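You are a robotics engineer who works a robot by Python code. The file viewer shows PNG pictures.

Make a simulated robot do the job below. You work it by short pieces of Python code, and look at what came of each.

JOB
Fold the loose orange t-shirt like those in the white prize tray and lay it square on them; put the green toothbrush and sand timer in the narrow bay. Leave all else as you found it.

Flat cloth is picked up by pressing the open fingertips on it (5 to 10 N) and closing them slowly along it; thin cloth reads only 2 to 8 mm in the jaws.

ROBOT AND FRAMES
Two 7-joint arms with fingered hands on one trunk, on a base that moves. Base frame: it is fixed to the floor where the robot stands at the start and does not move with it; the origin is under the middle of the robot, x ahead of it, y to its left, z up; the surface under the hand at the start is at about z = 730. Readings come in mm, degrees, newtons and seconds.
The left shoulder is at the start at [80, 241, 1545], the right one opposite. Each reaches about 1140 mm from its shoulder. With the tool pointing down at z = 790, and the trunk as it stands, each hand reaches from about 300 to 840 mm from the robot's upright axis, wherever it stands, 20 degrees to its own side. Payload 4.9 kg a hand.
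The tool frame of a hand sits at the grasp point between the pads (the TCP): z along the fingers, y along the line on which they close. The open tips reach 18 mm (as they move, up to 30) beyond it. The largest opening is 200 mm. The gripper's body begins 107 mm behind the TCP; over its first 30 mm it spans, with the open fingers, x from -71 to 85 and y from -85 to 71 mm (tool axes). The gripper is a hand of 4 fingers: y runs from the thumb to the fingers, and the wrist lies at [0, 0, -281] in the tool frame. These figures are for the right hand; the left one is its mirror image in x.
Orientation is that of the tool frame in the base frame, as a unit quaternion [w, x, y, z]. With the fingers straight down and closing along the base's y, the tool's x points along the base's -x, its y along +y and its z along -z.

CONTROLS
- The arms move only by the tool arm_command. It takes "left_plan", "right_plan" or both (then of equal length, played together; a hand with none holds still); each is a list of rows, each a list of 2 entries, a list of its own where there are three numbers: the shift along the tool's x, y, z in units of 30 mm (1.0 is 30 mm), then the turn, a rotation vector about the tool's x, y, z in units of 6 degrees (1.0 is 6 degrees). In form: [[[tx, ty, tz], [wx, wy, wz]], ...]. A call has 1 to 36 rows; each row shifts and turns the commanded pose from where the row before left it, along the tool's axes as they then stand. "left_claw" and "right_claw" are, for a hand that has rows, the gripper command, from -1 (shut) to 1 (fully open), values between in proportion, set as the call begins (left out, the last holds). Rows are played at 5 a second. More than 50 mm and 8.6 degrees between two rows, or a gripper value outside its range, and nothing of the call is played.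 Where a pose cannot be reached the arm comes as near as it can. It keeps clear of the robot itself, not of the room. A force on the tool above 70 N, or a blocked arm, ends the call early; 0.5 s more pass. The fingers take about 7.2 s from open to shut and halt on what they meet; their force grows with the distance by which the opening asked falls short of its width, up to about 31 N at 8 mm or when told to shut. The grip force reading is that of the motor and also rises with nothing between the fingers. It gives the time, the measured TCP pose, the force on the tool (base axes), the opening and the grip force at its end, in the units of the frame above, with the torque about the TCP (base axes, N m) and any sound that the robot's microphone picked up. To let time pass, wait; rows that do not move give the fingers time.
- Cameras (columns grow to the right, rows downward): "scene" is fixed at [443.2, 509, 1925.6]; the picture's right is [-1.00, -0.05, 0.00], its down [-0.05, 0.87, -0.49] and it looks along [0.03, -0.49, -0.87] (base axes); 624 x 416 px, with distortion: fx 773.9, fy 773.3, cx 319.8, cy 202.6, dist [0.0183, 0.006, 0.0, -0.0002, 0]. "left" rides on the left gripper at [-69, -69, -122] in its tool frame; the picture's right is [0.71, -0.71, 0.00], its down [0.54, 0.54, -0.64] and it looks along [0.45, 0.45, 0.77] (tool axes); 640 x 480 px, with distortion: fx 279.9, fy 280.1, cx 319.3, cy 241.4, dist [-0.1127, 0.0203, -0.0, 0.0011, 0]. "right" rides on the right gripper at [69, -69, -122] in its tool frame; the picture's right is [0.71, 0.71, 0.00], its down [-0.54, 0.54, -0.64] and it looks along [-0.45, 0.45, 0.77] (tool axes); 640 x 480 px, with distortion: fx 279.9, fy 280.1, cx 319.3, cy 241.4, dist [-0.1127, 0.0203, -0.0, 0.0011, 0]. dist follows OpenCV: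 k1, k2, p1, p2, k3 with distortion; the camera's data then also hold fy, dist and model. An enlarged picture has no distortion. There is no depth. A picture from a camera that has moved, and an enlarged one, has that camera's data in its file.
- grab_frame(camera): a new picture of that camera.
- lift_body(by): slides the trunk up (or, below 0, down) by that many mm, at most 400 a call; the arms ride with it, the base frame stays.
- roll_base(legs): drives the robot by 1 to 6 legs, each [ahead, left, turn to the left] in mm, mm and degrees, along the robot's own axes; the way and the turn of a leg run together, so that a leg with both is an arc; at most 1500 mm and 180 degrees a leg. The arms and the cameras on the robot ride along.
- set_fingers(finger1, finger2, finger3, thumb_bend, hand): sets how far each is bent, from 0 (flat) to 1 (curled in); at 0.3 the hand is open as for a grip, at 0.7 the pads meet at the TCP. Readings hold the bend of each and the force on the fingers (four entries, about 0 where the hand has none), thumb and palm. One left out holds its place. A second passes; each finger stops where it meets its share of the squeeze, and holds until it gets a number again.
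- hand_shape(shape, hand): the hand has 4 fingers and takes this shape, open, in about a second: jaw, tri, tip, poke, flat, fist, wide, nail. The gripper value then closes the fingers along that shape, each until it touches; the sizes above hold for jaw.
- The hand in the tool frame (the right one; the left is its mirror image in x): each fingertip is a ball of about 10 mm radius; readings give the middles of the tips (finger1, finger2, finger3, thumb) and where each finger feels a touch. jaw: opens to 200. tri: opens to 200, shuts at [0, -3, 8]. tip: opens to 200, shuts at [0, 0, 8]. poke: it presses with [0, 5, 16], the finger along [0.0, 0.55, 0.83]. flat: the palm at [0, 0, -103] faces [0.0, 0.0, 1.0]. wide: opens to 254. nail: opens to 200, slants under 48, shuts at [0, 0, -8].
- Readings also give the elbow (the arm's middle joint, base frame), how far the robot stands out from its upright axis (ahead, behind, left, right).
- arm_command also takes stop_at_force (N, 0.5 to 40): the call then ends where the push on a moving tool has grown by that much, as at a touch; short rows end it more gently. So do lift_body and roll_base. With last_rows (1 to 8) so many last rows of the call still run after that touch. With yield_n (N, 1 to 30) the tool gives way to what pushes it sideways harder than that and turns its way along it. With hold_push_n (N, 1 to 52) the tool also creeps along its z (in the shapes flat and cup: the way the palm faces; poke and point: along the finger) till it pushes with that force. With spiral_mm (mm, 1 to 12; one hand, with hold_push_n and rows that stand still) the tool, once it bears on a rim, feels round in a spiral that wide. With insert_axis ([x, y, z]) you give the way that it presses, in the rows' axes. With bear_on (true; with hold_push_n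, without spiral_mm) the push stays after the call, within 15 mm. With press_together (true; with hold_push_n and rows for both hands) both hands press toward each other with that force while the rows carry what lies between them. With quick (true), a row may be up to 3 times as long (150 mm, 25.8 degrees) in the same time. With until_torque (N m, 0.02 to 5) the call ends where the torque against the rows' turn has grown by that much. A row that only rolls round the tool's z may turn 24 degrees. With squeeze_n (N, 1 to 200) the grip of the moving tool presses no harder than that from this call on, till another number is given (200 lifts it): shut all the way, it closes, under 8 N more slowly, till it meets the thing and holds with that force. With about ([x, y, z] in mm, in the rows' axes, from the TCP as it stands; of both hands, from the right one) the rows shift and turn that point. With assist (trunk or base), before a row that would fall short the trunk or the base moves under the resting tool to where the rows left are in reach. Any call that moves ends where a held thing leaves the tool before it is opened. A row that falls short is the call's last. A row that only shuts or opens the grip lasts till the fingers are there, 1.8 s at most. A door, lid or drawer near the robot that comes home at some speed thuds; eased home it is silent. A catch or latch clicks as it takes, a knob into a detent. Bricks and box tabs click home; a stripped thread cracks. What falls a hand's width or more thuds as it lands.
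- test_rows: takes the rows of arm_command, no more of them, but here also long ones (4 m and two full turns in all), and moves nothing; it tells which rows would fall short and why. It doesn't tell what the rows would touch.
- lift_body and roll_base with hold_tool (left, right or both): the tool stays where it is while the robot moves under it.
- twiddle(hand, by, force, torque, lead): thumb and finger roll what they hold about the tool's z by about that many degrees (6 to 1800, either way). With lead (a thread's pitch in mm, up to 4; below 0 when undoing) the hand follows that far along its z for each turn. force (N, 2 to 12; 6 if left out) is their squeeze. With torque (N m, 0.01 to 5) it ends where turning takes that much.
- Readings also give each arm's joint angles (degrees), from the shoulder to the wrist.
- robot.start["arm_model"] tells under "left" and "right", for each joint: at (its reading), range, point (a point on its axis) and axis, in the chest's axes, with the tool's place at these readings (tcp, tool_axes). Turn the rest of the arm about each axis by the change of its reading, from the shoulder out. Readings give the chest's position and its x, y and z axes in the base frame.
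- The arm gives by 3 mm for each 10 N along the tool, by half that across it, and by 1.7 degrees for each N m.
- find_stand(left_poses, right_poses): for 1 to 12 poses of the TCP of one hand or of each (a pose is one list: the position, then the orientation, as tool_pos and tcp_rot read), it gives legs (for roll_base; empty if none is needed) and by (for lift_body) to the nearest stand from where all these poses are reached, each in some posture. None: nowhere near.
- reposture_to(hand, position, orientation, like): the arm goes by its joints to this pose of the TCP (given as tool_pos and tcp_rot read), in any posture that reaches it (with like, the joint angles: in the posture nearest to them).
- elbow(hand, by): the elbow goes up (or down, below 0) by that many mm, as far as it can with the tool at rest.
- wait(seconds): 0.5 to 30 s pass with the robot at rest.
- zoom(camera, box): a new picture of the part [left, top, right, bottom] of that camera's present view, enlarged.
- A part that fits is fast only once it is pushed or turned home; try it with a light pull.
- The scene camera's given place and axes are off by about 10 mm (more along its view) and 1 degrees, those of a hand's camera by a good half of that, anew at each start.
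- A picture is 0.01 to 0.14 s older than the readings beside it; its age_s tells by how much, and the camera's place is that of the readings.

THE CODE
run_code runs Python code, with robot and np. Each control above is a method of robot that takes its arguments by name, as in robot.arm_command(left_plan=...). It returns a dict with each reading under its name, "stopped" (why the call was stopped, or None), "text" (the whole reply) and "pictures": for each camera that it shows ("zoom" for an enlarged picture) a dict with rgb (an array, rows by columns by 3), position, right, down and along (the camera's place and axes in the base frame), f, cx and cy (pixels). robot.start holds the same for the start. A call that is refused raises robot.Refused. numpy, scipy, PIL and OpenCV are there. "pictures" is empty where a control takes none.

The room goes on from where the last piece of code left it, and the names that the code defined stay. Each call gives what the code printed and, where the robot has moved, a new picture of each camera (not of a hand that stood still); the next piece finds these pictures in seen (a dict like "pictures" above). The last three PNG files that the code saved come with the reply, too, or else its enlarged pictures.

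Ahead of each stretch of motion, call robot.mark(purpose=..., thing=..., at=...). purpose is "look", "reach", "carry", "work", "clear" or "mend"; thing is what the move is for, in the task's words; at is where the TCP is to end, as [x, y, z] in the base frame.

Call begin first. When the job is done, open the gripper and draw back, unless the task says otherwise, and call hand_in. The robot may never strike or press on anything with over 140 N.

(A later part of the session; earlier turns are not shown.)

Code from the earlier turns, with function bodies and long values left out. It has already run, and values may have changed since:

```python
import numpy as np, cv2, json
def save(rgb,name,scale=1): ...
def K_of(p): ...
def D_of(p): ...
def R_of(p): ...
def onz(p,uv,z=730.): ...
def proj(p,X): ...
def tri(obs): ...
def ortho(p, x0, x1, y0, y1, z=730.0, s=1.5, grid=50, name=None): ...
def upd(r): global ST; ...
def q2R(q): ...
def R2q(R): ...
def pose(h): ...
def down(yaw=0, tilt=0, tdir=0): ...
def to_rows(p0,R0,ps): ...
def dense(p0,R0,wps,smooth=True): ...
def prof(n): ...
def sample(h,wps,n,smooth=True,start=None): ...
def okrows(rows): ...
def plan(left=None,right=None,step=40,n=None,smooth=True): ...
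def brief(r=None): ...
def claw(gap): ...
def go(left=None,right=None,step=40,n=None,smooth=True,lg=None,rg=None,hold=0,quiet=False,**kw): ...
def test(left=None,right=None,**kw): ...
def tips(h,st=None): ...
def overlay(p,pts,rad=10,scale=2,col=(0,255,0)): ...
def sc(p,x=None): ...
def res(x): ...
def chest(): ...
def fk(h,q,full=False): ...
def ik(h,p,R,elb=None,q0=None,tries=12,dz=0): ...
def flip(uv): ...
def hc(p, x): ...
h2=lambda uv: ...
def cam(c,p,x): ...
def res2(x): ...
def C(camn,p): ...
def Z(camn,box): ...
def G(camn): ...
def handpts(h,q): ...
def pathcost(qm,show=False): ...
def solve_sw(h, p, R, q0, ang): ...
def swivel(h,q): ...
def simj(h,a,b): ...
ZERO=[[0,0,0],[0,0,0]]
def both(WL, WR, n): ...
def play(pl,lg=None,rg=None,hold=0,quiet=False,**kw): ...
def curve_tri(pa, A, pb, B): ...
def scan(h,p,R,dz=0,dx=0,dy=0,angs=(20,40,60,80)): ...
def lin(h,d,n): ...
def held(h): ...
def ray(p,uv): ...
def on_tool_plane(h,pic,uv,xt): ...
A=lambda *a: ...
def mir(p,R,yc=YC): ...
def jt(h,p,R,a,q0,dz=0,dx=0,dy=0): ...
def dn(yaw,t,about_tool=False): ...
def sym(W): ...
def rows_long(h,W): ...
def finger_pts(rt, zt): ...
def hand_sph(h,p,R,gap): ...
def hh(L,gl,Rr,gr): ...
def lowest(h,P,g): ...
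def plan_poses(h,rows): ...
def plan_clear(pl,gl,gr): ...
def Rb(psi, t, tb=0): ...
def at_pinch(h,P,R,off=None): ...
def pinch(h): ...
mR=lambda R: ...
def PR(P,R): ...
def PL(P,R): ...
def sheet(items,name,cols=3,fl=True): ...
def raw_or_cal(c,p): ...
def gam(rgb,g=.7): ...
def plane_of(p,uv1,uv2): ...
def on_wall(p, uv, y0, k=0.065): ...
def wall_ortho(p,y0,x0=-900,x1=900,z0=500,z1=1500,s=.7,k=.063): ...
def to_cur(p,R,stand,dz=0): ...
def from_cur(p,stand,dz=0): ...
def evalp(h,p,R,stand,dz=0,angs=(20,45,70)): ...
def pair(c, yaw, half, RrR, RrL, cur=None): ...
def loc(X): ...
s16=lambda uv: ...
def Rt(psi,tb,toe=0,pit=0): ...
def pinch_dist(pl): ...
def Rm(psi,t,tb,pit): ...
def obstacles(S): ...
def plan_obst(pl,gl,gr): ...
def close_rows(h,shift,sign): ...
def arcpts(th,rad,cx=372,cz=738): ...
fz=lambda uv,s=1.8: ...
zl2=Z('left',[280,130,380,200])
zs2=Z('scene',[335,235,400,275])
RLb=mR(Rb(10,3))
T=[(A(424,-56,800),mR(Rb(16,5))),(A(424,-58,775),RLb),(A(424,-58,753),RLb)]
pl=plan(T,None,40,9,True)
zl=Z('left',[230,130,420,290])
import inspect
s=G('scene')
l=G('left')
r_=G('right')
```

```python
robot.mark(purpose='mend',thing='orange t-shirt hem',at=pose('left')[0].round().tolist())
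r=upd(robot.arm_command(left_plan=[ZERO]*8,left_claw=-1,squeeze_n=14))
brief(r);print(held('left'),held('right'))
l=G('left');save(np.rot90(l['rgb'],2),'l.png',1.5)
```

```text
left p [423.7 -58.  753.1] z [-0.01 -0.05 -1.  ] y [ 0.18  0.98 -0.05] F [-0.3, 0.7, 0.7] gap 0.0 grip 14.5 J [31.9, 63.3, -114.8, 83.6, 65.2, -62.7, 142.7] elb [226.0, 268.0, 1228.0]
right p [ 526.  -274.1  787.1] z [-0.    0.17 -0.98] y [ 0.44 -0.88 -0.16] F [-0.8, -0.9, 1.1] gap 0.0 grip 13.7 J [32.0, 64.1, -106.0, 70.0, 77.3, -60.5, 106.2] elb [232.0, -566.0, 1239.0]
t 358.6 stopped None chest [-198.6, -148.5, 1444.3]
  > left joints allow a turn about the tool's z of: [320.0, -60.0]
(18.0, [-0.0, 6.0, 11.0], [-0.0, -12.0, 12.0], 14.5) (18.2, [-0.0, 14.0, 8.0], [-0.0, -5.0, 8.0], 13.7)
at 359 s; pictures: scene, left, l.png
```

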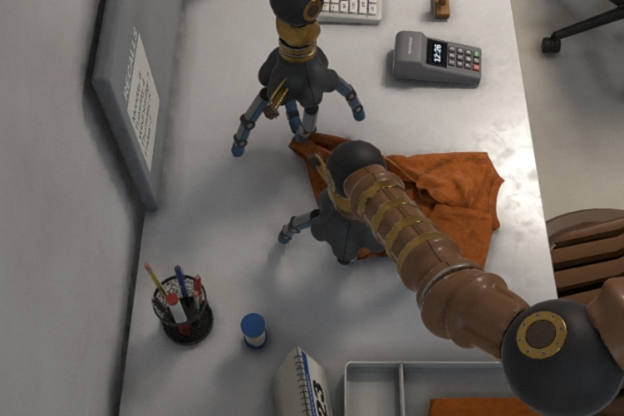

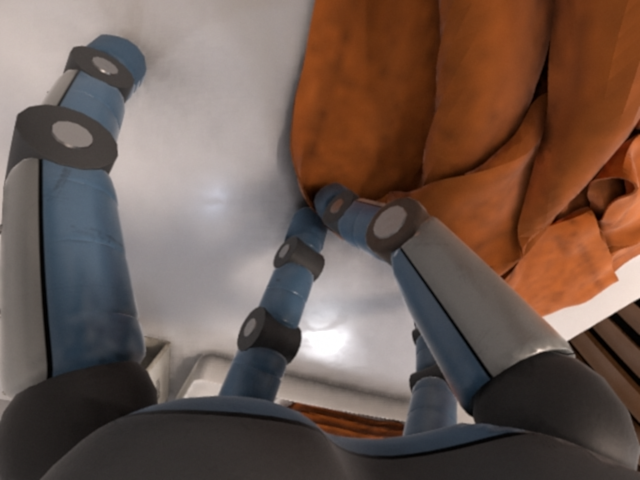

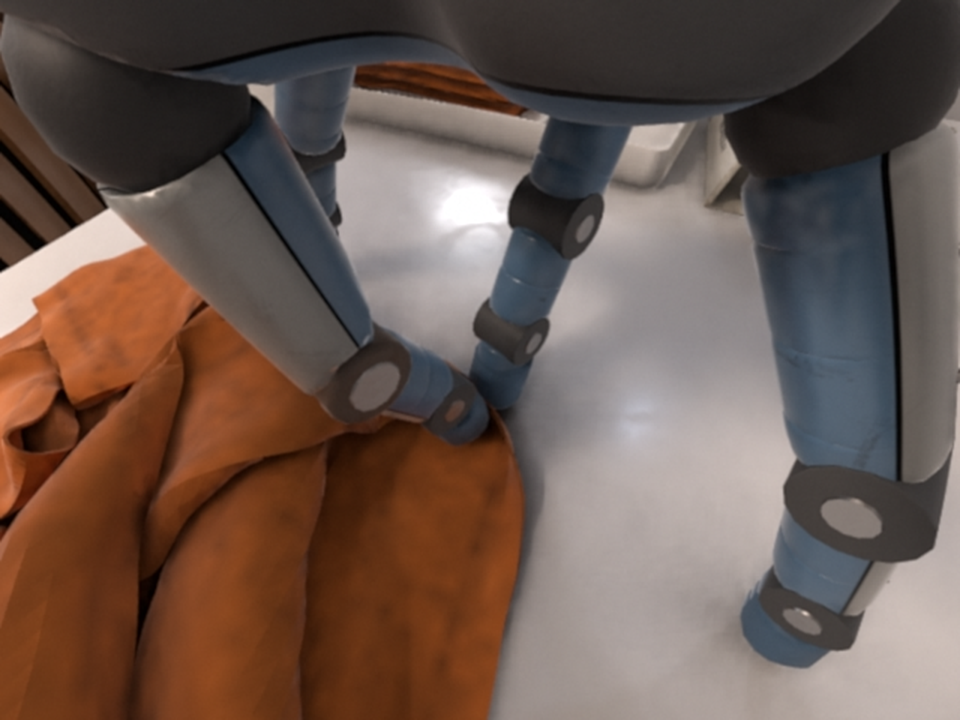

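```python
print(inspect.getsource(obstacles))
print(pinch('left'),pinch('right'))
RLa=mR(Rm(15,3,5,-8)); RRa=Rm(22,0,10,-8)
WL=[at_pinch('left',(470,-48,785),mR(Rm(12,3,3,-3))),at_pinch('left',(545,-32,785),RLa),at_pinch('left',(590,-22,760),RLa)]
WR=[at_pinch('right',(540,-272,785),Rm(25,0,10,-3)),at_pinch('right',(565,-264,783),RRa),at_pinch('right',(588,-256,762),RRa)]
pl,d=both(WL,WR,12)
print(d.round(),np.round(plan_clear(pl,0,0)),plan_obst(pl,0,0))
print(robot.test_rows(**pl)['text'])
```

```text
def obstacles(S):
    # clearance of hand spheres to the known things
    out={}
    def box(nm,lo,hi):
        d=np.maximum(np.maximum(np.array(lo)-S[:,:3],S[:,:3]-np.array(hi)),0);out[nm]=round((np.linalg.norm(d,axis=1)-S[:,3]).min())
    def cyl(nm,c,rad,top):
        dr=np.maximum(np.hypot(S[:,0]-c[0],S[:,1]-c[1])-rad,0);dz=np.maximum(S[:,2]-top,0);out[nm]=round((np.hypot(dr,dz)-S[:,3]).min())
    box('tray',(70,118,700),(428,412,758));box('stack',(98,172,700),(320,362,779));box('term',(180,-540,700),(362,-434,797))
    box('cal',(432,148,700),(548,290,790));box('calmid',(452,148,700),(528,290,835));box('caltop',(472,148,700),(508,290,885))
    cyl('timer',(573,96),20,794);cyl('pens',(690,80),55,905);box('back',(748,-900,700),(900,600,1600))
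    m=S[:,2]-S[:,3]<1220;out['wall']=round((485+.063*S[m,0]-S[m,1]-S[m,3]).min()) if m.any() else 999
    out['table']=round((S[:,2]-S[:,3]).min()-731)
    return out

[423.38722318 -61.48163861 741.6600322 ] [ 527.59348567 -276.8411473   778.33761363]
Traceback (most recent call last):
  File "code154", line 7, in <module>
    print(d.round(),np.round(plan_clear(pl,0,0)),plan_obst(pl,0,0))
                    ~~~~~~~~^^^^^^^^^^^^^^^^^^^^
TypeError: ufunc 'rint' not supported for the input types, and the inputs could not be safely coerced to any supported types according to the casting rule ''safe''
at 359 s; pictures: none, as the robot has not moved
```

```python
s=G('scene')
o=np.array(s['position'])
for uv in [(150,211),(160,202),(95,82),(108,2),(170,2),(122,82)]:
    d_=ray(s,[uv])[0]
    print(uv,'x=750:',(o+d_*(750-o[0])/d_[0]).round(),'z=731:',(o+d_*(731-o[2])/d_[2]).round())
print(d.round(),plan_clear(pl,0,0),plan_obst(pl,0,0))
print(robot.test_rows(**pl)['text'])
z=Z('scene',(60,0,330,260));save(z['rgb'],'z.png')
```

```text
(150, 211) x=750: [750. -71. 837.] z=731: [ 780. -126.  731.]
(160, 202) x=750: [ 750. -114.  788.] z=731: [ 766. -145.  731.]
(95, 82) x=750: [ 750.  -70. 1171.] z=731: [ 932. -401.  731.]
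(108, 2) x=750: [ 750. -181. 1191.] z=731: [ 946. -606.  731.]
(170, 2) x=750: [ 750. -413.  946.] z=731: [ 819. -613.  731.]
(122, 82) x=750: [ 750. -138. 1083.] z=731: [ 880. -404.  731.]
[240. 238. 237. 236. 235. 234. 234. 234. 235. 235. 236. 236.] [(70, 'cam', 'cam'), (65, 'cam', 'cam'), (60, 'cam', 'cam'), (58, 'cam', 'cam'), (57, 'cam', 'cam'), (56, 'cam', 'cam'), (56, 'cam', 'cam'), (57, 'cam', 'cam'), (59, 'cam', 'cam'), (60, 'cam', 'cam'), (61, 'cam', 'cam'), (61, 'cam', 'cam')] {'left': {'timer': 31, 'pens': 29, 'back': 38, 'table': 6}, 'right': {'back': 46, 'table': 1}}
every row is in reach
left fingertips at the last pose, as now bent (base frame): [[700.0, -48.0, 784.0], [592.0, -13.0, 760.0], [479.0, 12.0, 747.0], [587.0, -31.0, 761.0]]
right fingertips at the last pose, as now bent (base frame): [[691.0, -209.0, 787.0], [591.0, -264.0, 763.0], [482.0, -294.0, 743.0], [585.0, -247.0, 763.0]]
at 359 s; pictures: scene, z.png
```

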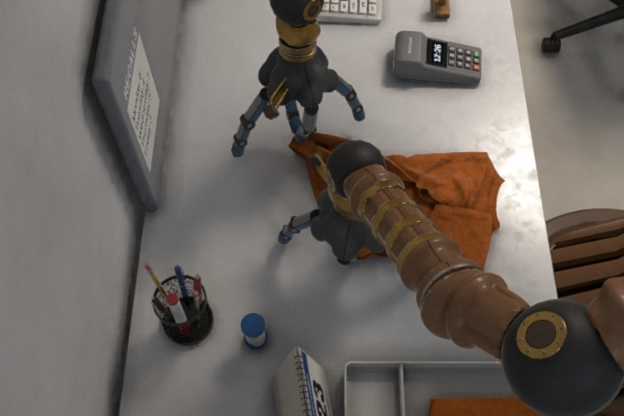

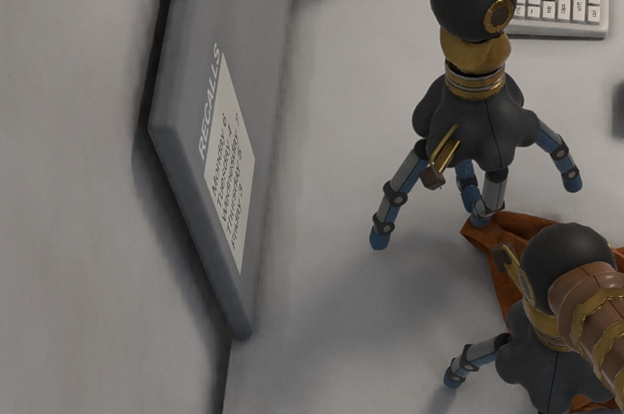

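```python
RLa=mR(Rm(15,3,5,-5)); RRa=Rm(22,0,8,-5)
WL=[at_pinch('left',(470,-48,785),mR(Rm(12,3,3,-2))),at_pinch('left',(545,-32,788),RLa),at_pinch('left',(588,-22,772),RLa)]
WR=[at_pinch('right',(540,-272,787),Rm(25,0,10,-2)),at_pinch('right',(563,-264,787),RRa),at_pinch('right',(584,-256,775),RRa)]
pl,d=both(WL,WR,12)
print(plan_obst(pl,0,0))
t=robot.test_rows(**pl)['text'];print(t)
if t.startswith('every row'):
    robot.mark(purpose='mend',thing='orange t-shirt hem',at=WL[-1][0].round().tolist())
    play(pl)
    print(held('left'),held('right'))
    s=G('scene');l=G('left');r_=G('right')
    ortho(s,50,700,-450,200,z=735,s=1.5,name='o.png')
    save(np.rot90(l['rgb'],2),'l.png',1.5);save(np.rot90(r_['rgb'],2),'r.png',1.5)
```

```text
{'left': {'timer': 37, 'pens': 25, 'back': 39, 'table': 9}, 'right': {'back': 49, 'table': 21}}
every row is in reach
left fingertips at the last pose, as now bent (base frame): [[699.0, -48.0, 790.0], [590.0, -13.0, 772.0], [477.0, 12.0, 765.0], [585.0, -31.0, 773.0]]
right fingertips at the last pose, as now bent (base frame): [[688.0, -209.0, 793.0], [588.0, -264.0, 776.0], [477.0, -295.0, 763.0], [581.0, -247.0, 776.0]]
left p [588.2 -16.8 782.5] z [ 0.07 -0.13 -0.99] y [ 0.27  0.96 -0.11] F [-1.9, -0.1, -0.3] gap 0.0 grip 13.9 J [25.6, 64.4, -103.9, 59.0, 76.9, -57.6, 113.1] elb [251.0, 229.0, 1243.0]
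right p [ 582.  -253.9  784.4] z [ 0.09  0.14 -0.99] y [ 0.39 -0.92 -0.1 ] F [-1.3, -1.9, 0.2] gap 0.0 grip 14.0 J [25.0, 64.1, -103.7, 61.3, 74.8, -57.2, 109.3] elb [252.0, -521.0, 1241.0]
t 361.9 stopped None chest [-197.9, -148.1, 1445.2]
  > left joints allow a turn about the tool's z of: [280.0, -60.0]
  > right joints allow a turn about the tool's z of: [70.0, -280.0]
(18.0, [-0.0, 6.0, 11.0], [-0.0, -12.0, 12.0], 13.9) (18.2, [-0.0, 14.0, 8.0], [-0.0, -5.0, 8.0], 14.0)
at 362 s; pictures: scene, right, left, o.png, l.png, r.png
```

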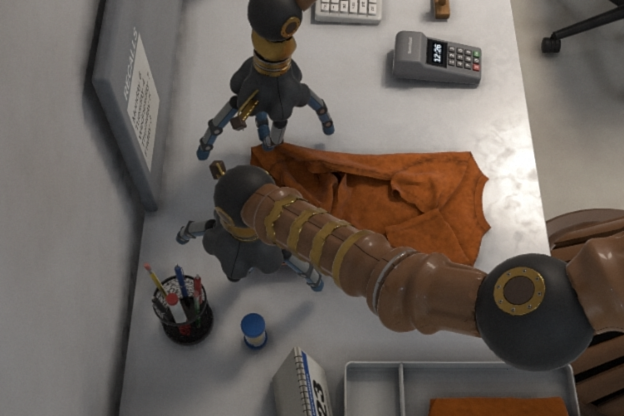

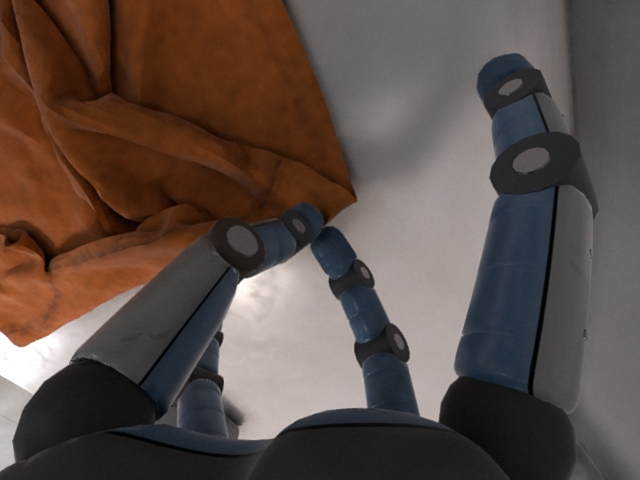

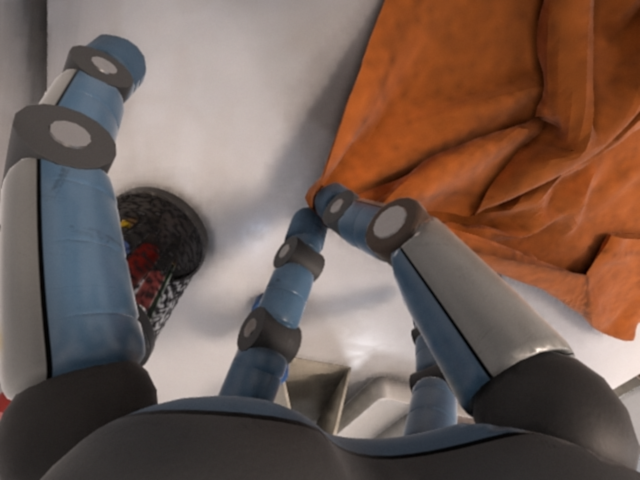

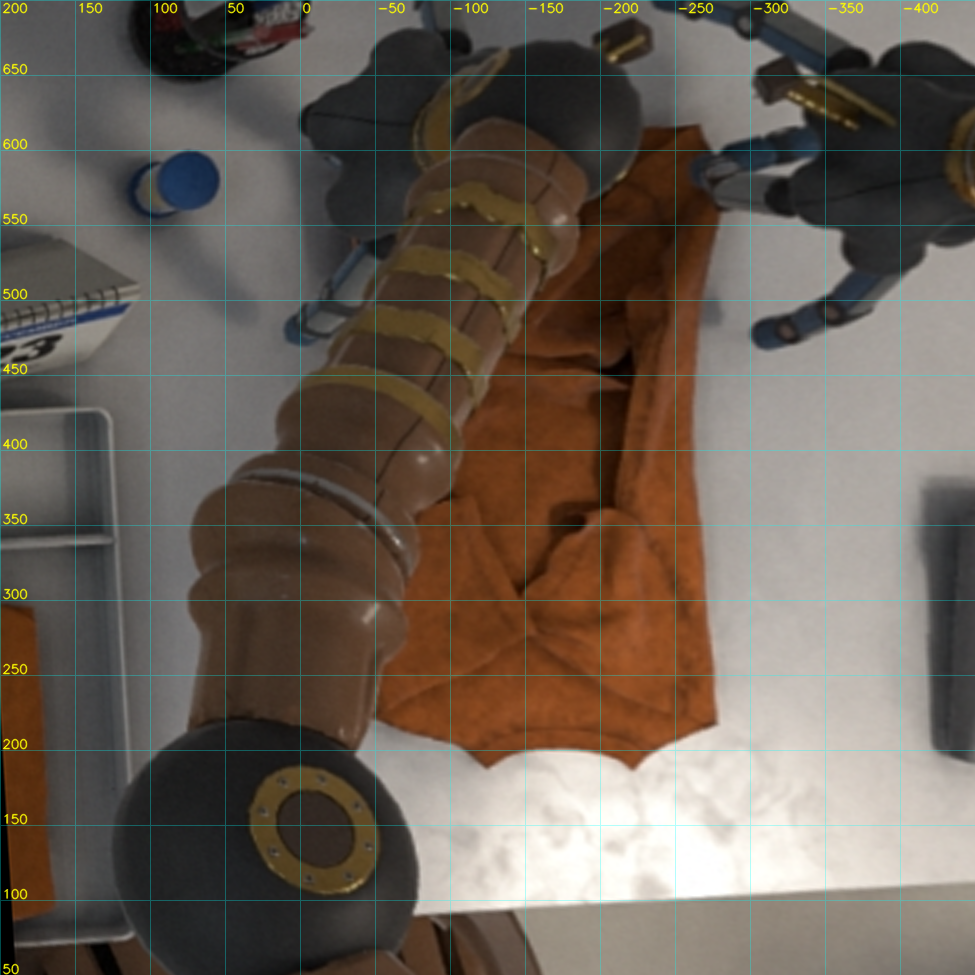

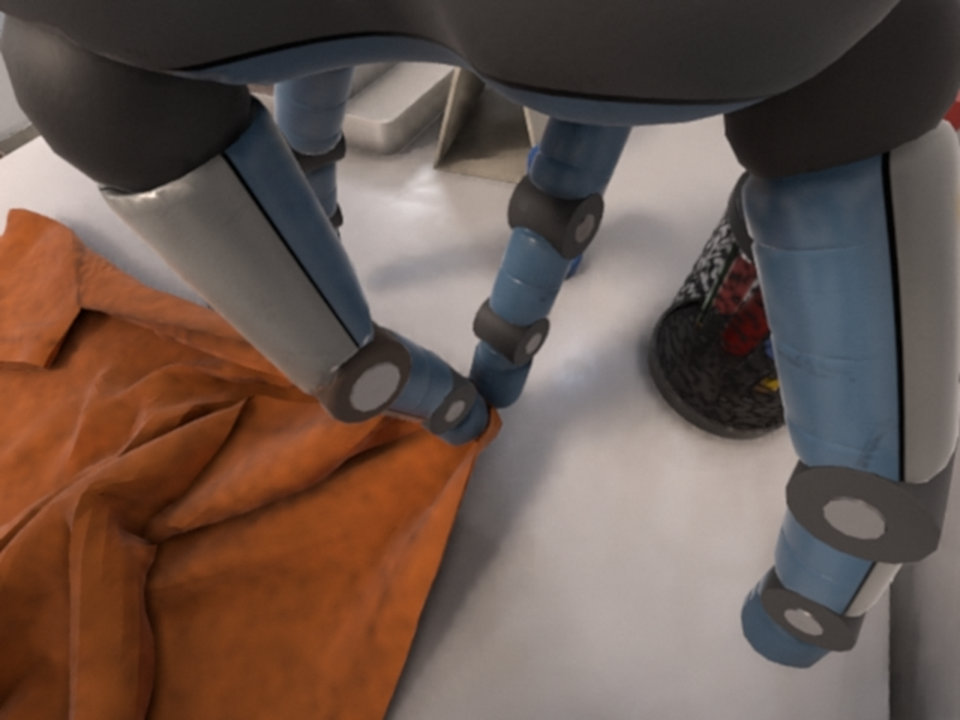

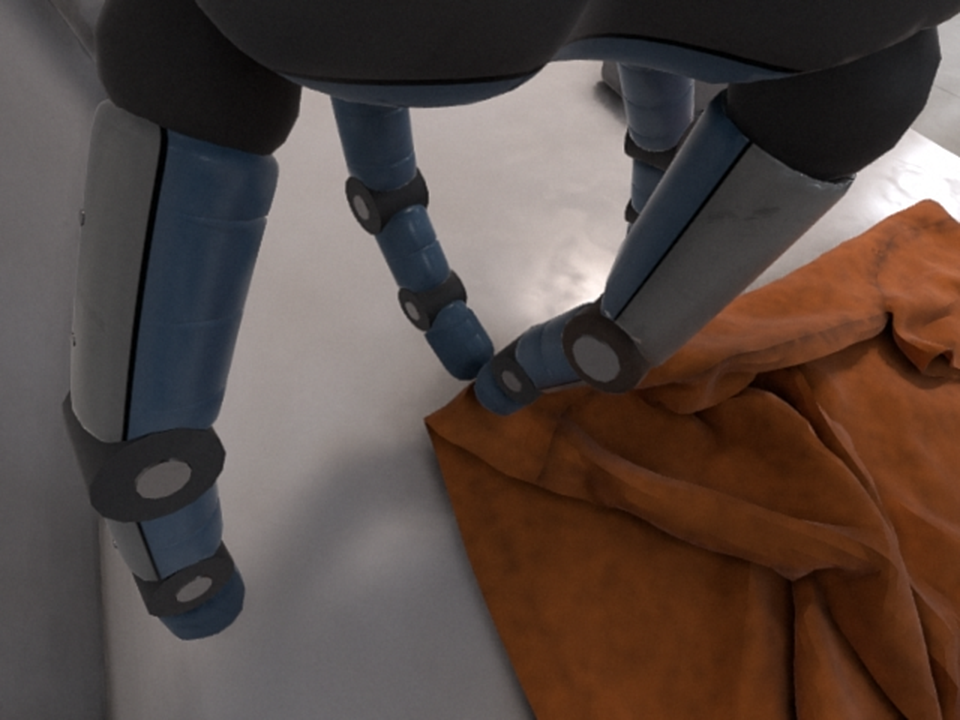

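```python
zr=Z('right',(80,40,400,280));save(gam(np.rot90(zr['rgb'],2),0.7),'zr.png',1.5)
zs=Z('scene',(230,120,410,240));save(gam(zs['rgb'],0.6),'zs.png',1.6)
zl=Z('left',(320,0,640,240));save(gam(np.rot90(zl['rgb'],2),0.8),'zl.png',1.5)
```

```text
at 362 s; pictures: zr.png, zs.png, zl.png
```

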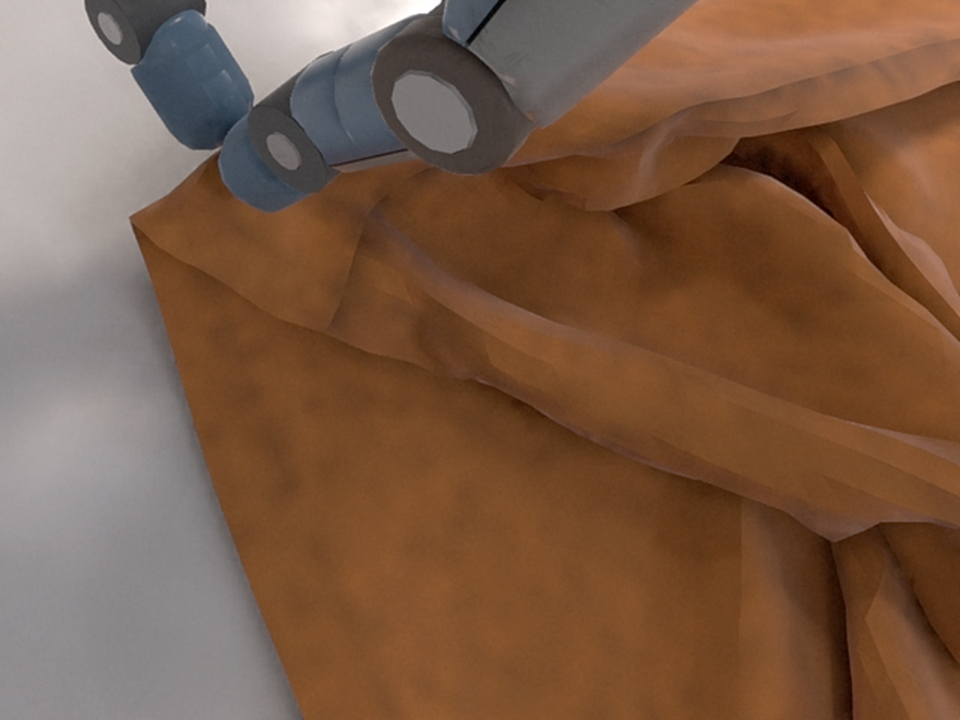

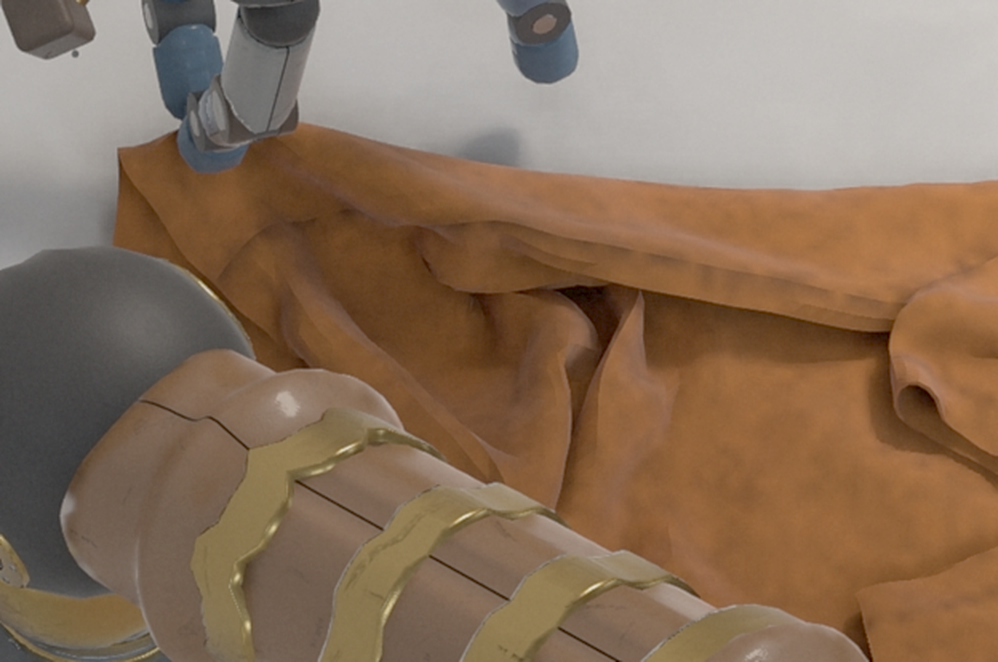

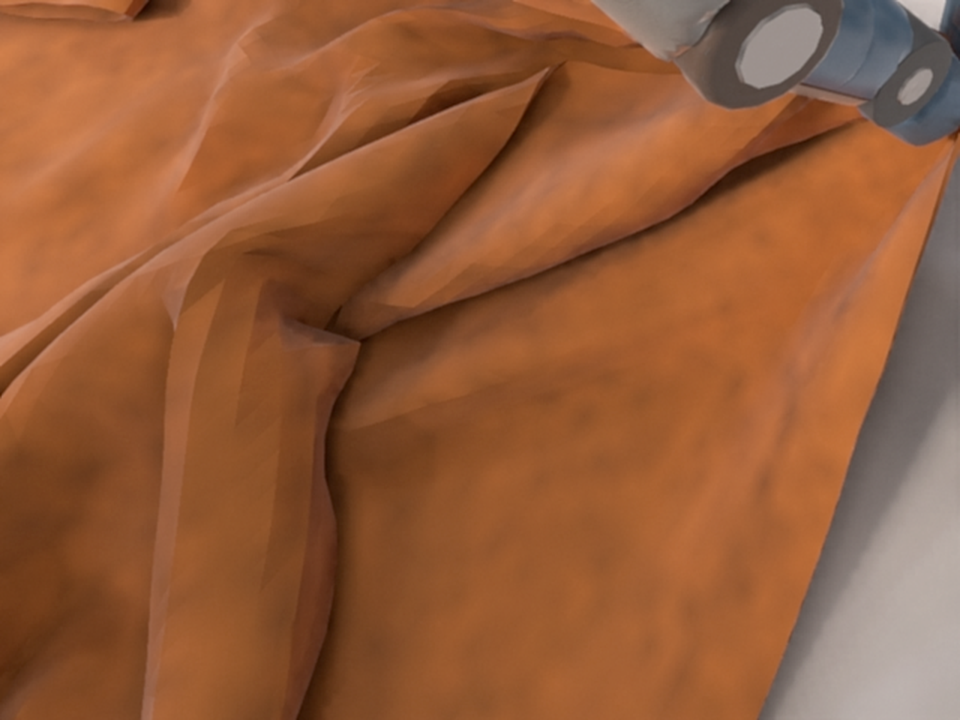

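```python
for a,b in [((330,328),(219,284)),((131,217),(119,149)),((368,222),(270,227))]:
    X,e=tri([(zr,[fz(a,1.5)]),(zs,[(b[0]/1.6,b[1]/1.6)])]);print(X.round(),np.round(e,1))
X,e=tri([(zr,[fz((833,541),1.5)]),(zl,[fz((358,342),1.5)])]);print('V',X.round(),np.round(e,1))
print(pinch('right'),pinch('left'))
```

```text
[ 577. -216.  736.] [1.2 1.2]
[ 613. -255.  753.] [0.9 0.9]
[ 561. -231.  750.] [2.3 2.3]
V [ 492. -134.  727.] [1.1 1.1]
[ 584.09397653 -257.02065423  775.87302636] [588.63126996 -21.20667047 771.38749526]
at 362 s; pictures: none, as the robot has not moved
```

```python
R1=Rm(8,0,4,-3)
W=[at_pinch('right',(570,-232,778),R1,off=(0,0,8))]
pl=plan(right=W,n=4)
pl['right_plan']=[ZERO]*4+pl['right_plan']
print(plan_clear(pl,0,30),plan_obst(pl,0,30))
t=robot.test_rows(**pl)['text'];print(t)
if t.startswith('every row') and min(c[0] for c in plan_clear(pl,0,30))>8:
    robot.mark(purpose='mend',thing='orange t-shirt hem',at=W[-1][0].round().tolist())
    play(pl,rg=30)
    print(held('left'),held('right'))
    zr=Z('right',(80,40,400,280));save(gam(np.rot90(zr['rgb'],2),0.7),'zr.png',1.5)
    zs=Z('scene',(230,120,410,240));save(gam(zs['rgb'],0.6),'zs.png',1.6)
    zl=Z('left',(320,0,640,240));save(gam(np.rot90(zl['rgb'],2),0.8),'zl.png',1.5)
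```

```text
[(58, 'cam', 'cam'), (58, 'cam', 'cam'), (58, 'cam', 'cam'), (58, 'cam', 'cam'), (54, 'cam', 'cam'), (47, 'cam', 'cam'), (41, 'cam', 'cam'), (38, 'cam', 'cam')] {'right': {'back': 23, 'table': 33}}
every row is in reach
right fingertips at the last pose, as now bent (base frame): [[683.0, -215.0, 786.0], [572.0, -244.0, 778.0], [456.0, -247.0, 773.0], [569.0, -226.0, 777.0]]
left p [588.2 -16.7 782.5] z [ 0.07 -0.13 -0.99] y [ 0.27  0.96 -0.11] F [-1.8, 0.1, -0.4] gap 0.0 grip 14.2 J [25.6, 64.5, -103.9, 59.1, 76.9, -57.6, 113.2] elb [251.0, 230.1, 1243.0]
right p [ 569.9 -231.4  786.1] z [ 0.05  0.07 -1.  ] y [ 0.14 -0.99 -0.06] F [-0.8, -1.0, 2.6] gap 30.1 grip 0.0 J [20.9, 64.6, -103.6, 60.4, 73.6, -61.6, 127.9] elb [262.0, -494.0, 1245.0]
t 364.7 stopped None chest [-197.8, -147.8, 1445.0]
  > right joints allow a turn about the tool's z of: [50.0, -300.0]
(18.0, [-0.0, 6.0, 11.0], [-0.0, -12.0, 12.0], 14.2) (50.1, [-0.0, 25.0, 8.0], [-0.0, -25.0, 8.0], 0.0)
at 365 s; pictures: scene, right, zr.png, zs.png, zl.png
```

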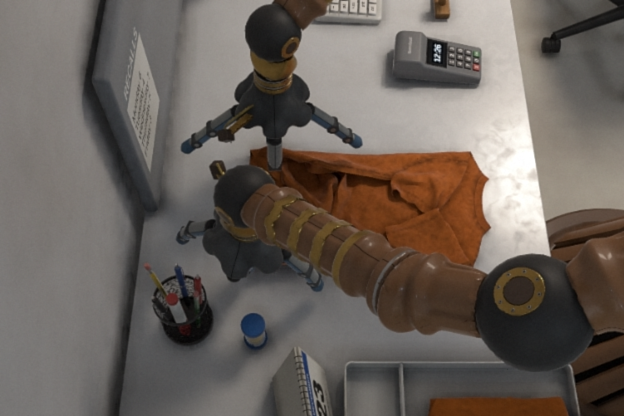

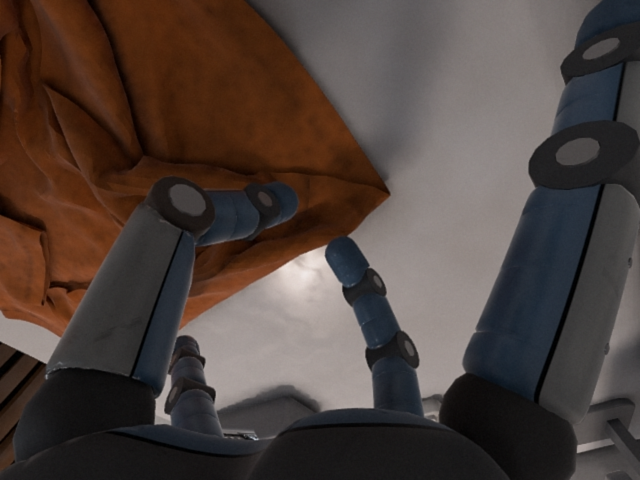

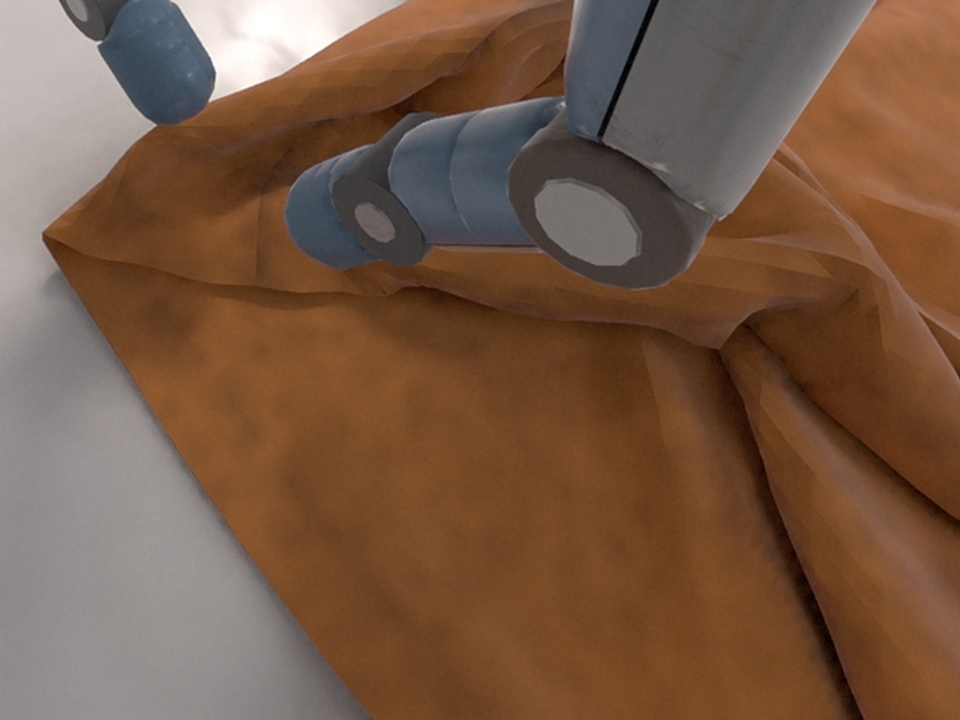

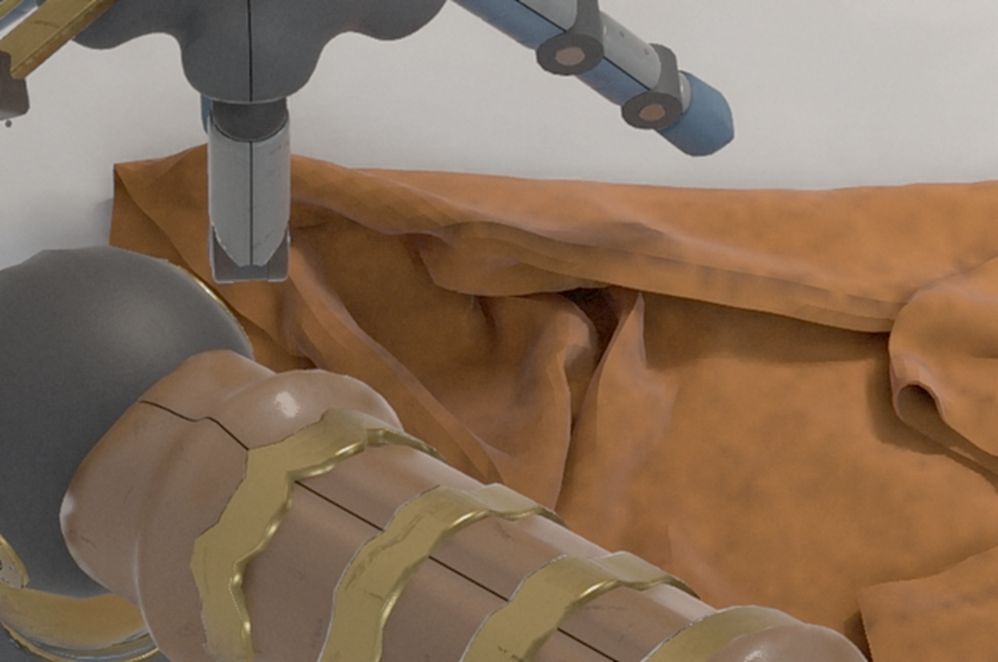

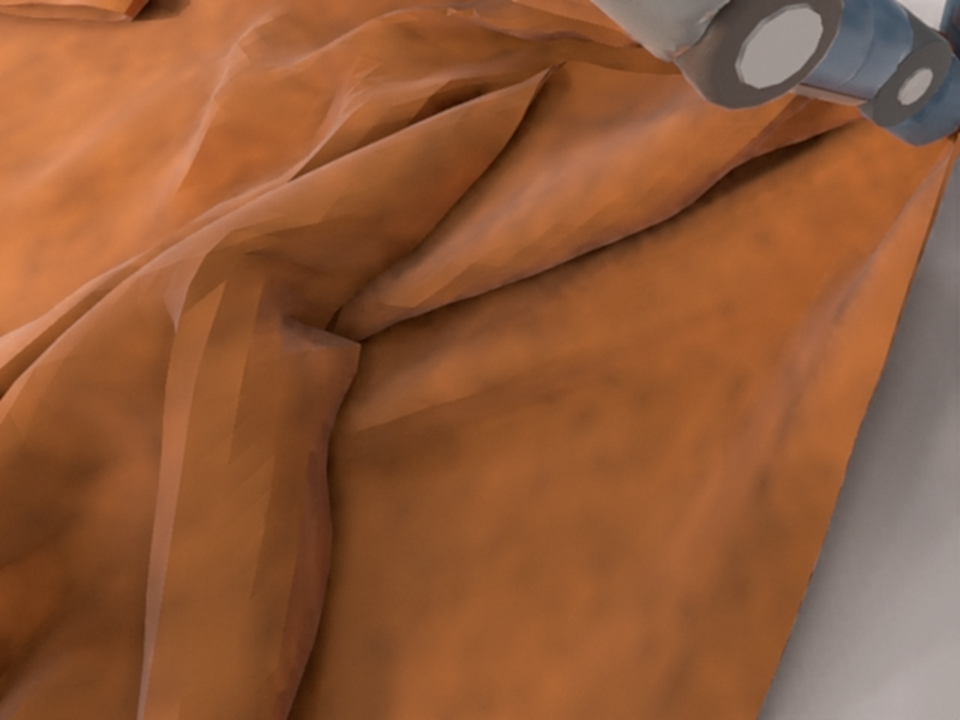

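```python
for z_ in (735,742,750):
    print(z_,'seam end',onz(zr,[fz((256,285),1.5)],z_).round(),'seam top',onz(zr,[fz((262,195),1.5)],z_).round(),'corner',onz(zr,[fz((44,234),1.5)],z_).round())
    print('   ridge zs',onz(zs,np.array([(290,255),(305,290),(335,320),(400,380),(480,455)])/1.6,z_).round()[:,:2].tolist())
    print('   ridge zl',onz(zl,[fz(u,1.5) for u in[(145,715),(160,500),(175,330)]],z_).round()[:,:2].tolist())
    print('   hem zl',onz(zl,[fz(u,1.5) for u in[(290,715),(325,500),(358,345)]],z_).round()[:,:2].tolist())
    print('   hem zr',onz(zr,[fz(u,1.5) for u in[(256,285),(390,295),(430,286),(550,320),(720,348)]],z_).round()[:,:2].tolist())
X,e=tri([(zr,[fz((44,234),1.5)]),(zs,[(114/1.6,164/1.6)])]);print(X.round(),np.round(e,1))
l=G('left');zl2=Z('left',(330,0,570,100));save(gam(np.rot90(zl2['rgb'],2),0.8),'zl.png',1.5)
for psi in (-10,-20,-30,-40):
    W=[at_pinch('right',(555,-221,746),Rm(psi,0,2,0),off=(0,0,8))]
    pl=plan(right=W)
    print(psi,plan_clear(pl,0,30)[-1],plan_obst(pl,0,30),robot.test_rows(**pl)['text'].split('\n')[0])
for psi in (135,150,170):
    W=[at_pinch('right',(555,-221,746),Rm(psi,0,2,0),off=(0,0,8))]
    pl=plan(right=W)
    print(psi,min(plan_clear(pl,0,30)),plan_obst(pl,0,30),robot.test_rows(**pl)['text'].split('\n')[0])
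```

```text
735 seam end [[ 578. -216.  735.]] seam top [[ 560. -235.  735.]] corner [[ 614. -261.  735.]]
   ridge zs [[556.0, -228.0], [550.0, -215.0], [539.0, -204.0], [517.0, -183.0], [490.0, -157.0]]
   ridge zl [[516.0, -191.0], [486.0, -171.0], [457.0, -150.0]]
   hem zl [[539.0, -178.0], [516.0, -154.0], [497.0, -132.0]]
   hem zr [[578.0, -216.0], [552.0, -193.0], [542.0, -189.0], [525.0, -165.0], [497.0, -136.0]]
742 seam end [[ 579. -214.  742.]] seam top [[ 563. -232.  742.]] corner [[ 614. -257.  742.]]
   ridge zs [[555.0, -224.0], [549.0, -211.0], [539.0, -200.0], [516.0, -179.0], [489.0, -153.0]]
   ridge zl [[520.0, -187.0], [491.0, -167.0], [464.0, -147.0]]
   hem zl [[542.0, -174.0], [520.0, -151.0], [501.0, -130.0]]
   hem zr [[579.0, -214.0], [555.0, -192.0], [545.0, -188.0], [529.0, -165.0], [502.0, -137.0]]
750 seam end [[ 582. -211.  750.]] seam top [[ 566. -229.  750.]] corner [[ 615. -252.  750.]]
   ridge zs [[555.0, -219.0], [549.0, -206.0], [538.0, -195.0], [516.0, -174.0], [489.0, -148.0]]
   ridge zl [[524.0, -182.0], [497.0, -163.0], [471.0, -144.0]]
   hem zl [[546.0, -170.0], [525.0, -148.0], [507.0, -127.0]]
   hem zr [[582.0, -211.0], [558.0, -191.0], [549.0, -187.0], [533.0, -165.0], [508.0, -138.0]]
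[ 615. -253.  747.] [0.8 0.8]
-10 (53, 'cam', 'cam') {'right': {'back': 26, 'table': 4}} every row is in reach
-20 (68, 'cam', 'cam') {'right': {'back': 25, 'table': 4}} every row is in reach
-30 (71, 'cam', 'palm') {'right': {'back': 25, 'table': 4}} every row is in reach
-40 (72, 'cam', 'palm') {'right': {'back': 24, 'table': 4}} every row is in reach
135 (11, 'th', 's+') {'right': {'back': 26, 'table': 4}} every row is in reach
150 (10, 'th', 's+') {'right': {'back': 26, 'table': 4}} every row is in reach
170 (10, 'th', 's+') {'right': {'back': 26, 'table': 4}} every row is in reach
at 365 s; pictures: scene, zl.png
```

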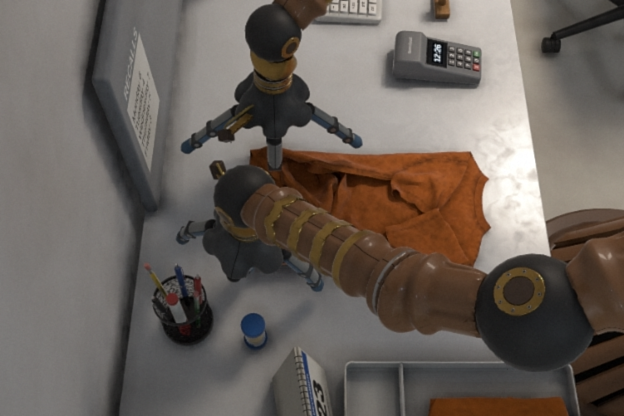

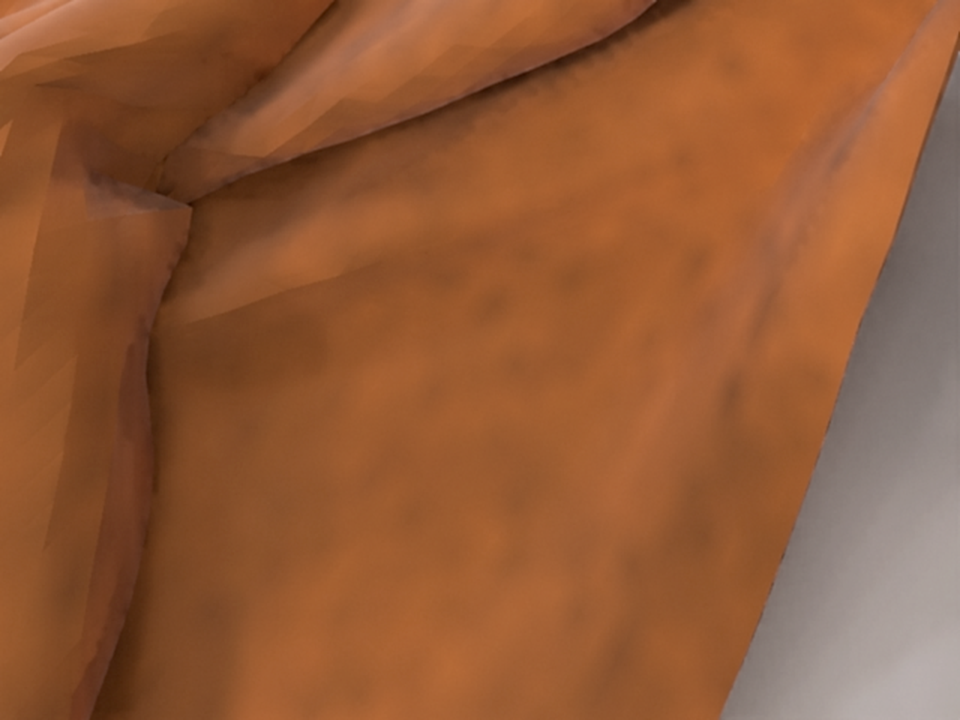

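```python
W=[at_pinch('right',(558,-218,768),Rm(-20,0,2,0),off=(0,0,8)),at_pinch('right',(556,-216,746),Rm(-28,0,1,0),off=(0,0,8))]
pl=plan(right=W)
t=robot.test_rows(**pl)['text'];print(t)
if t.startswith('every row'):
    robot.mark(purpose='mend',thing='orange t-shirt hem',at=W[-1][0].round().tolist())
    play(pl)
    print(tips('right').round())
    zr=Z('right',(160,100,440,310));save(gam(np.rot90(zr['rgb'],2),0.7),'zr.png',1.5)
    zs=Z('scene',(230,120,410,240));save(gam(zs['rgb'],0.6),'zs.png',1.6)
```

```text
every row is in reach
right fingertips at the last pose, as now bent (base frame): [[684.0, -285.0, 767.0], [544.0, -238.0, 746.0], [427.0, -148.0, 768.0], [567.0, -194.0, 746.0]]
left p [588.1 -16.6 782.7] z [ 0.07 -0.13 -0.99] y [ 0.27  0.96 -0.11] F [-2.1, 0.1, -0.5] gap 0.0 grip 13.8 J [25.7, 64.5, -103.9, 59.3, 76.9, -57.7, 113.3] elb [251.0, 230.1, 1243.0]
right p [ 556.1 -216.5  753.9] z [ 0.    0.02 -1.  ] y [-0.47 -0.88 -0.01] F [-1.7, -2.5, 1.0] gap 30.1 grip 0.1 J [15.5, 61.1, -100.2, 53.2, 71.6, -64.8, 162.6] elb [259.0, -453.0, 1222.1]
t 367.0 stopped None chest [-198.0, -147.8, 1444.0]
  > right joints allow a turn about the tool's z of: [10.0, -330.0]
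[[ 685. -285.  767.]
 [ 544. -238.  746.]
 [ 428. -148.  769.]
 [ 568. -194.  746.]]
at 368 s; pictures: scene, right, zr.png, zs.png
```

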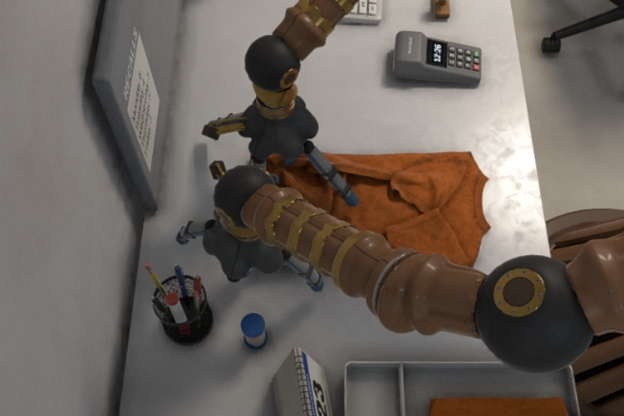

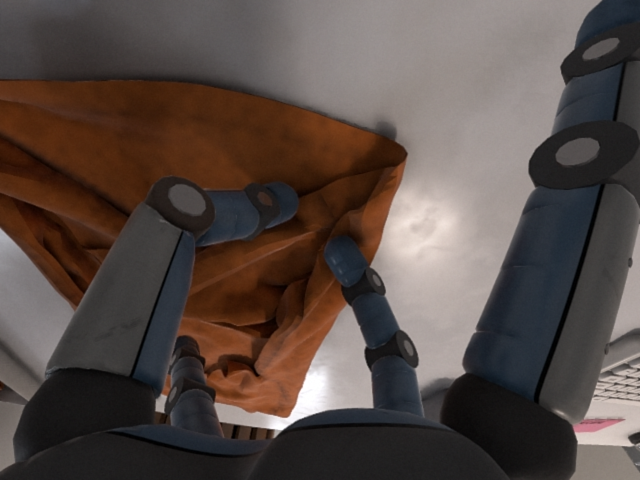

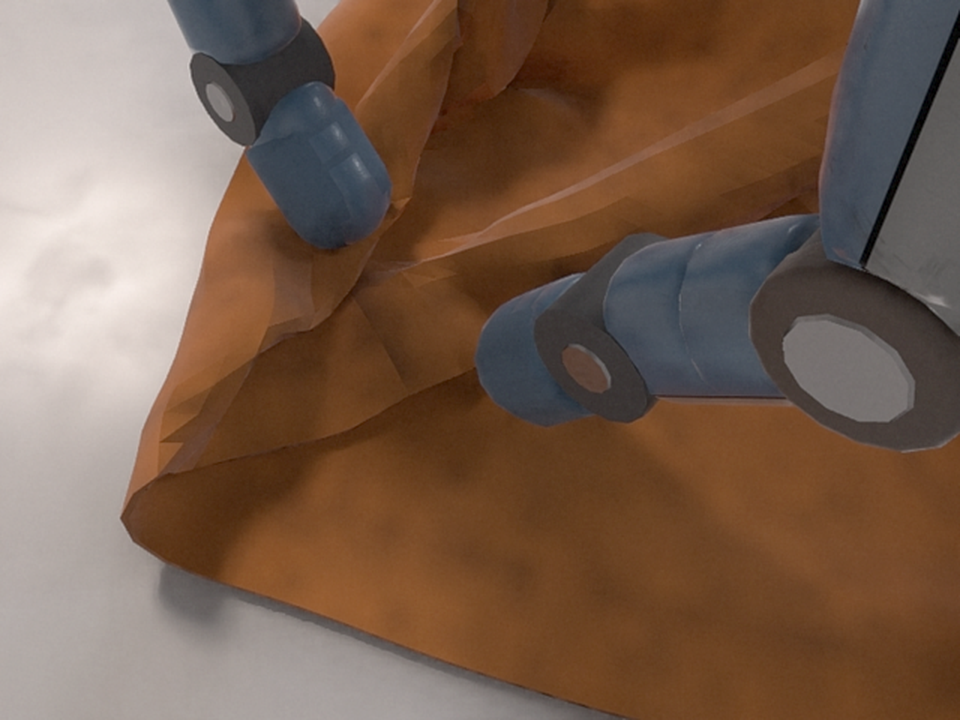

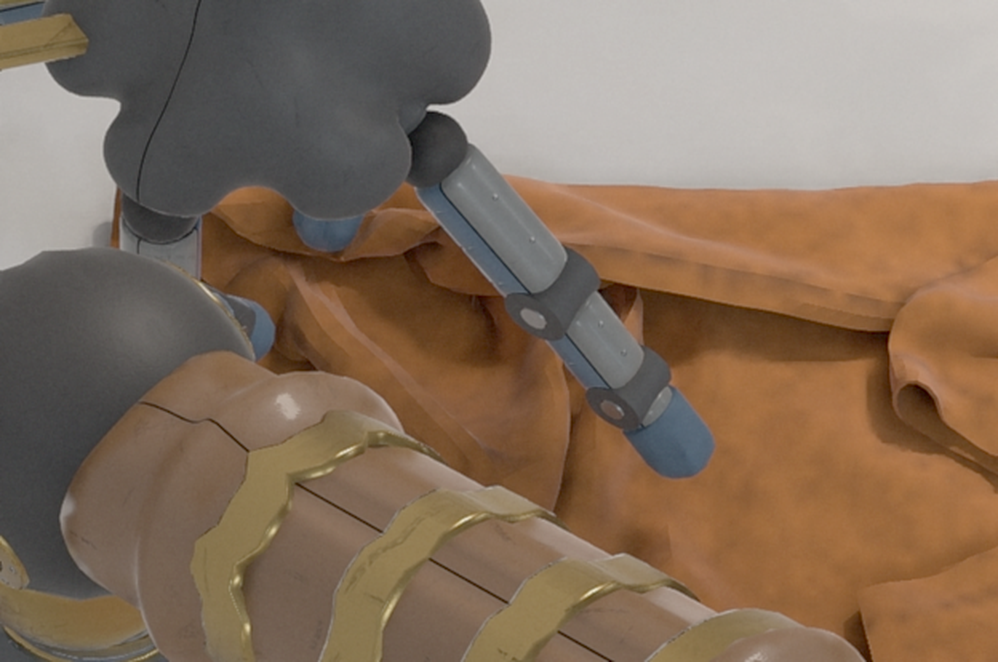

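```python
r=upd(robot.arm_command(right_plan=[ZERO]*8,right_claw=-1,squeeze_n=14))
brief(r);print(held('left'),held('right'),pinch('right'))
zr=Z('right',(160,100,440,310));save(gam(np.rot90(zr['rgb'],2),0.7),'zr.png',1.5)
```

```text
left p [588.1 -16.6 782.6] z [ 0.07 -0.13 -0.99] y [ 0.27  0.96 -0.11] F [-1.9, 0.1, -0.4] gap 0.0 grip 13.9 J [25.7, 64.5, -103.8, 59.2, 76.9, -57.7, 113.2] elb [251.0, 230.1, 1243.0]
right p [ 555.9 -216.6  754.6] z [-0.    0.01 -1.  ] y [-0.47 -0.88 -0.01] F [-1.5, -1.9, 3.6] gap 0.0 grip 14.1 J [15.6, 61.1, -100.2, 53.4, 71.6, -64.8, 162.7] elb [259.0, -454.0, 1222.0]
t 371.1 stopped None chest [-198.2, -147.7, 1444.0]
  > right joints allow a turn about the tool's z of: [10.0, -330.0]
(18.0, [-0.0, 6.0, 11.0], [-0.0, -12.0, 12.0], 13.9) (14.8, [-0.0, 6.0, 11.0], [0.0, -8.0, 11.0], 14.1) [ 556.54749433 -215.54122284  743.56393449]
at 371 s; pictures: scene, right, zr.png
```

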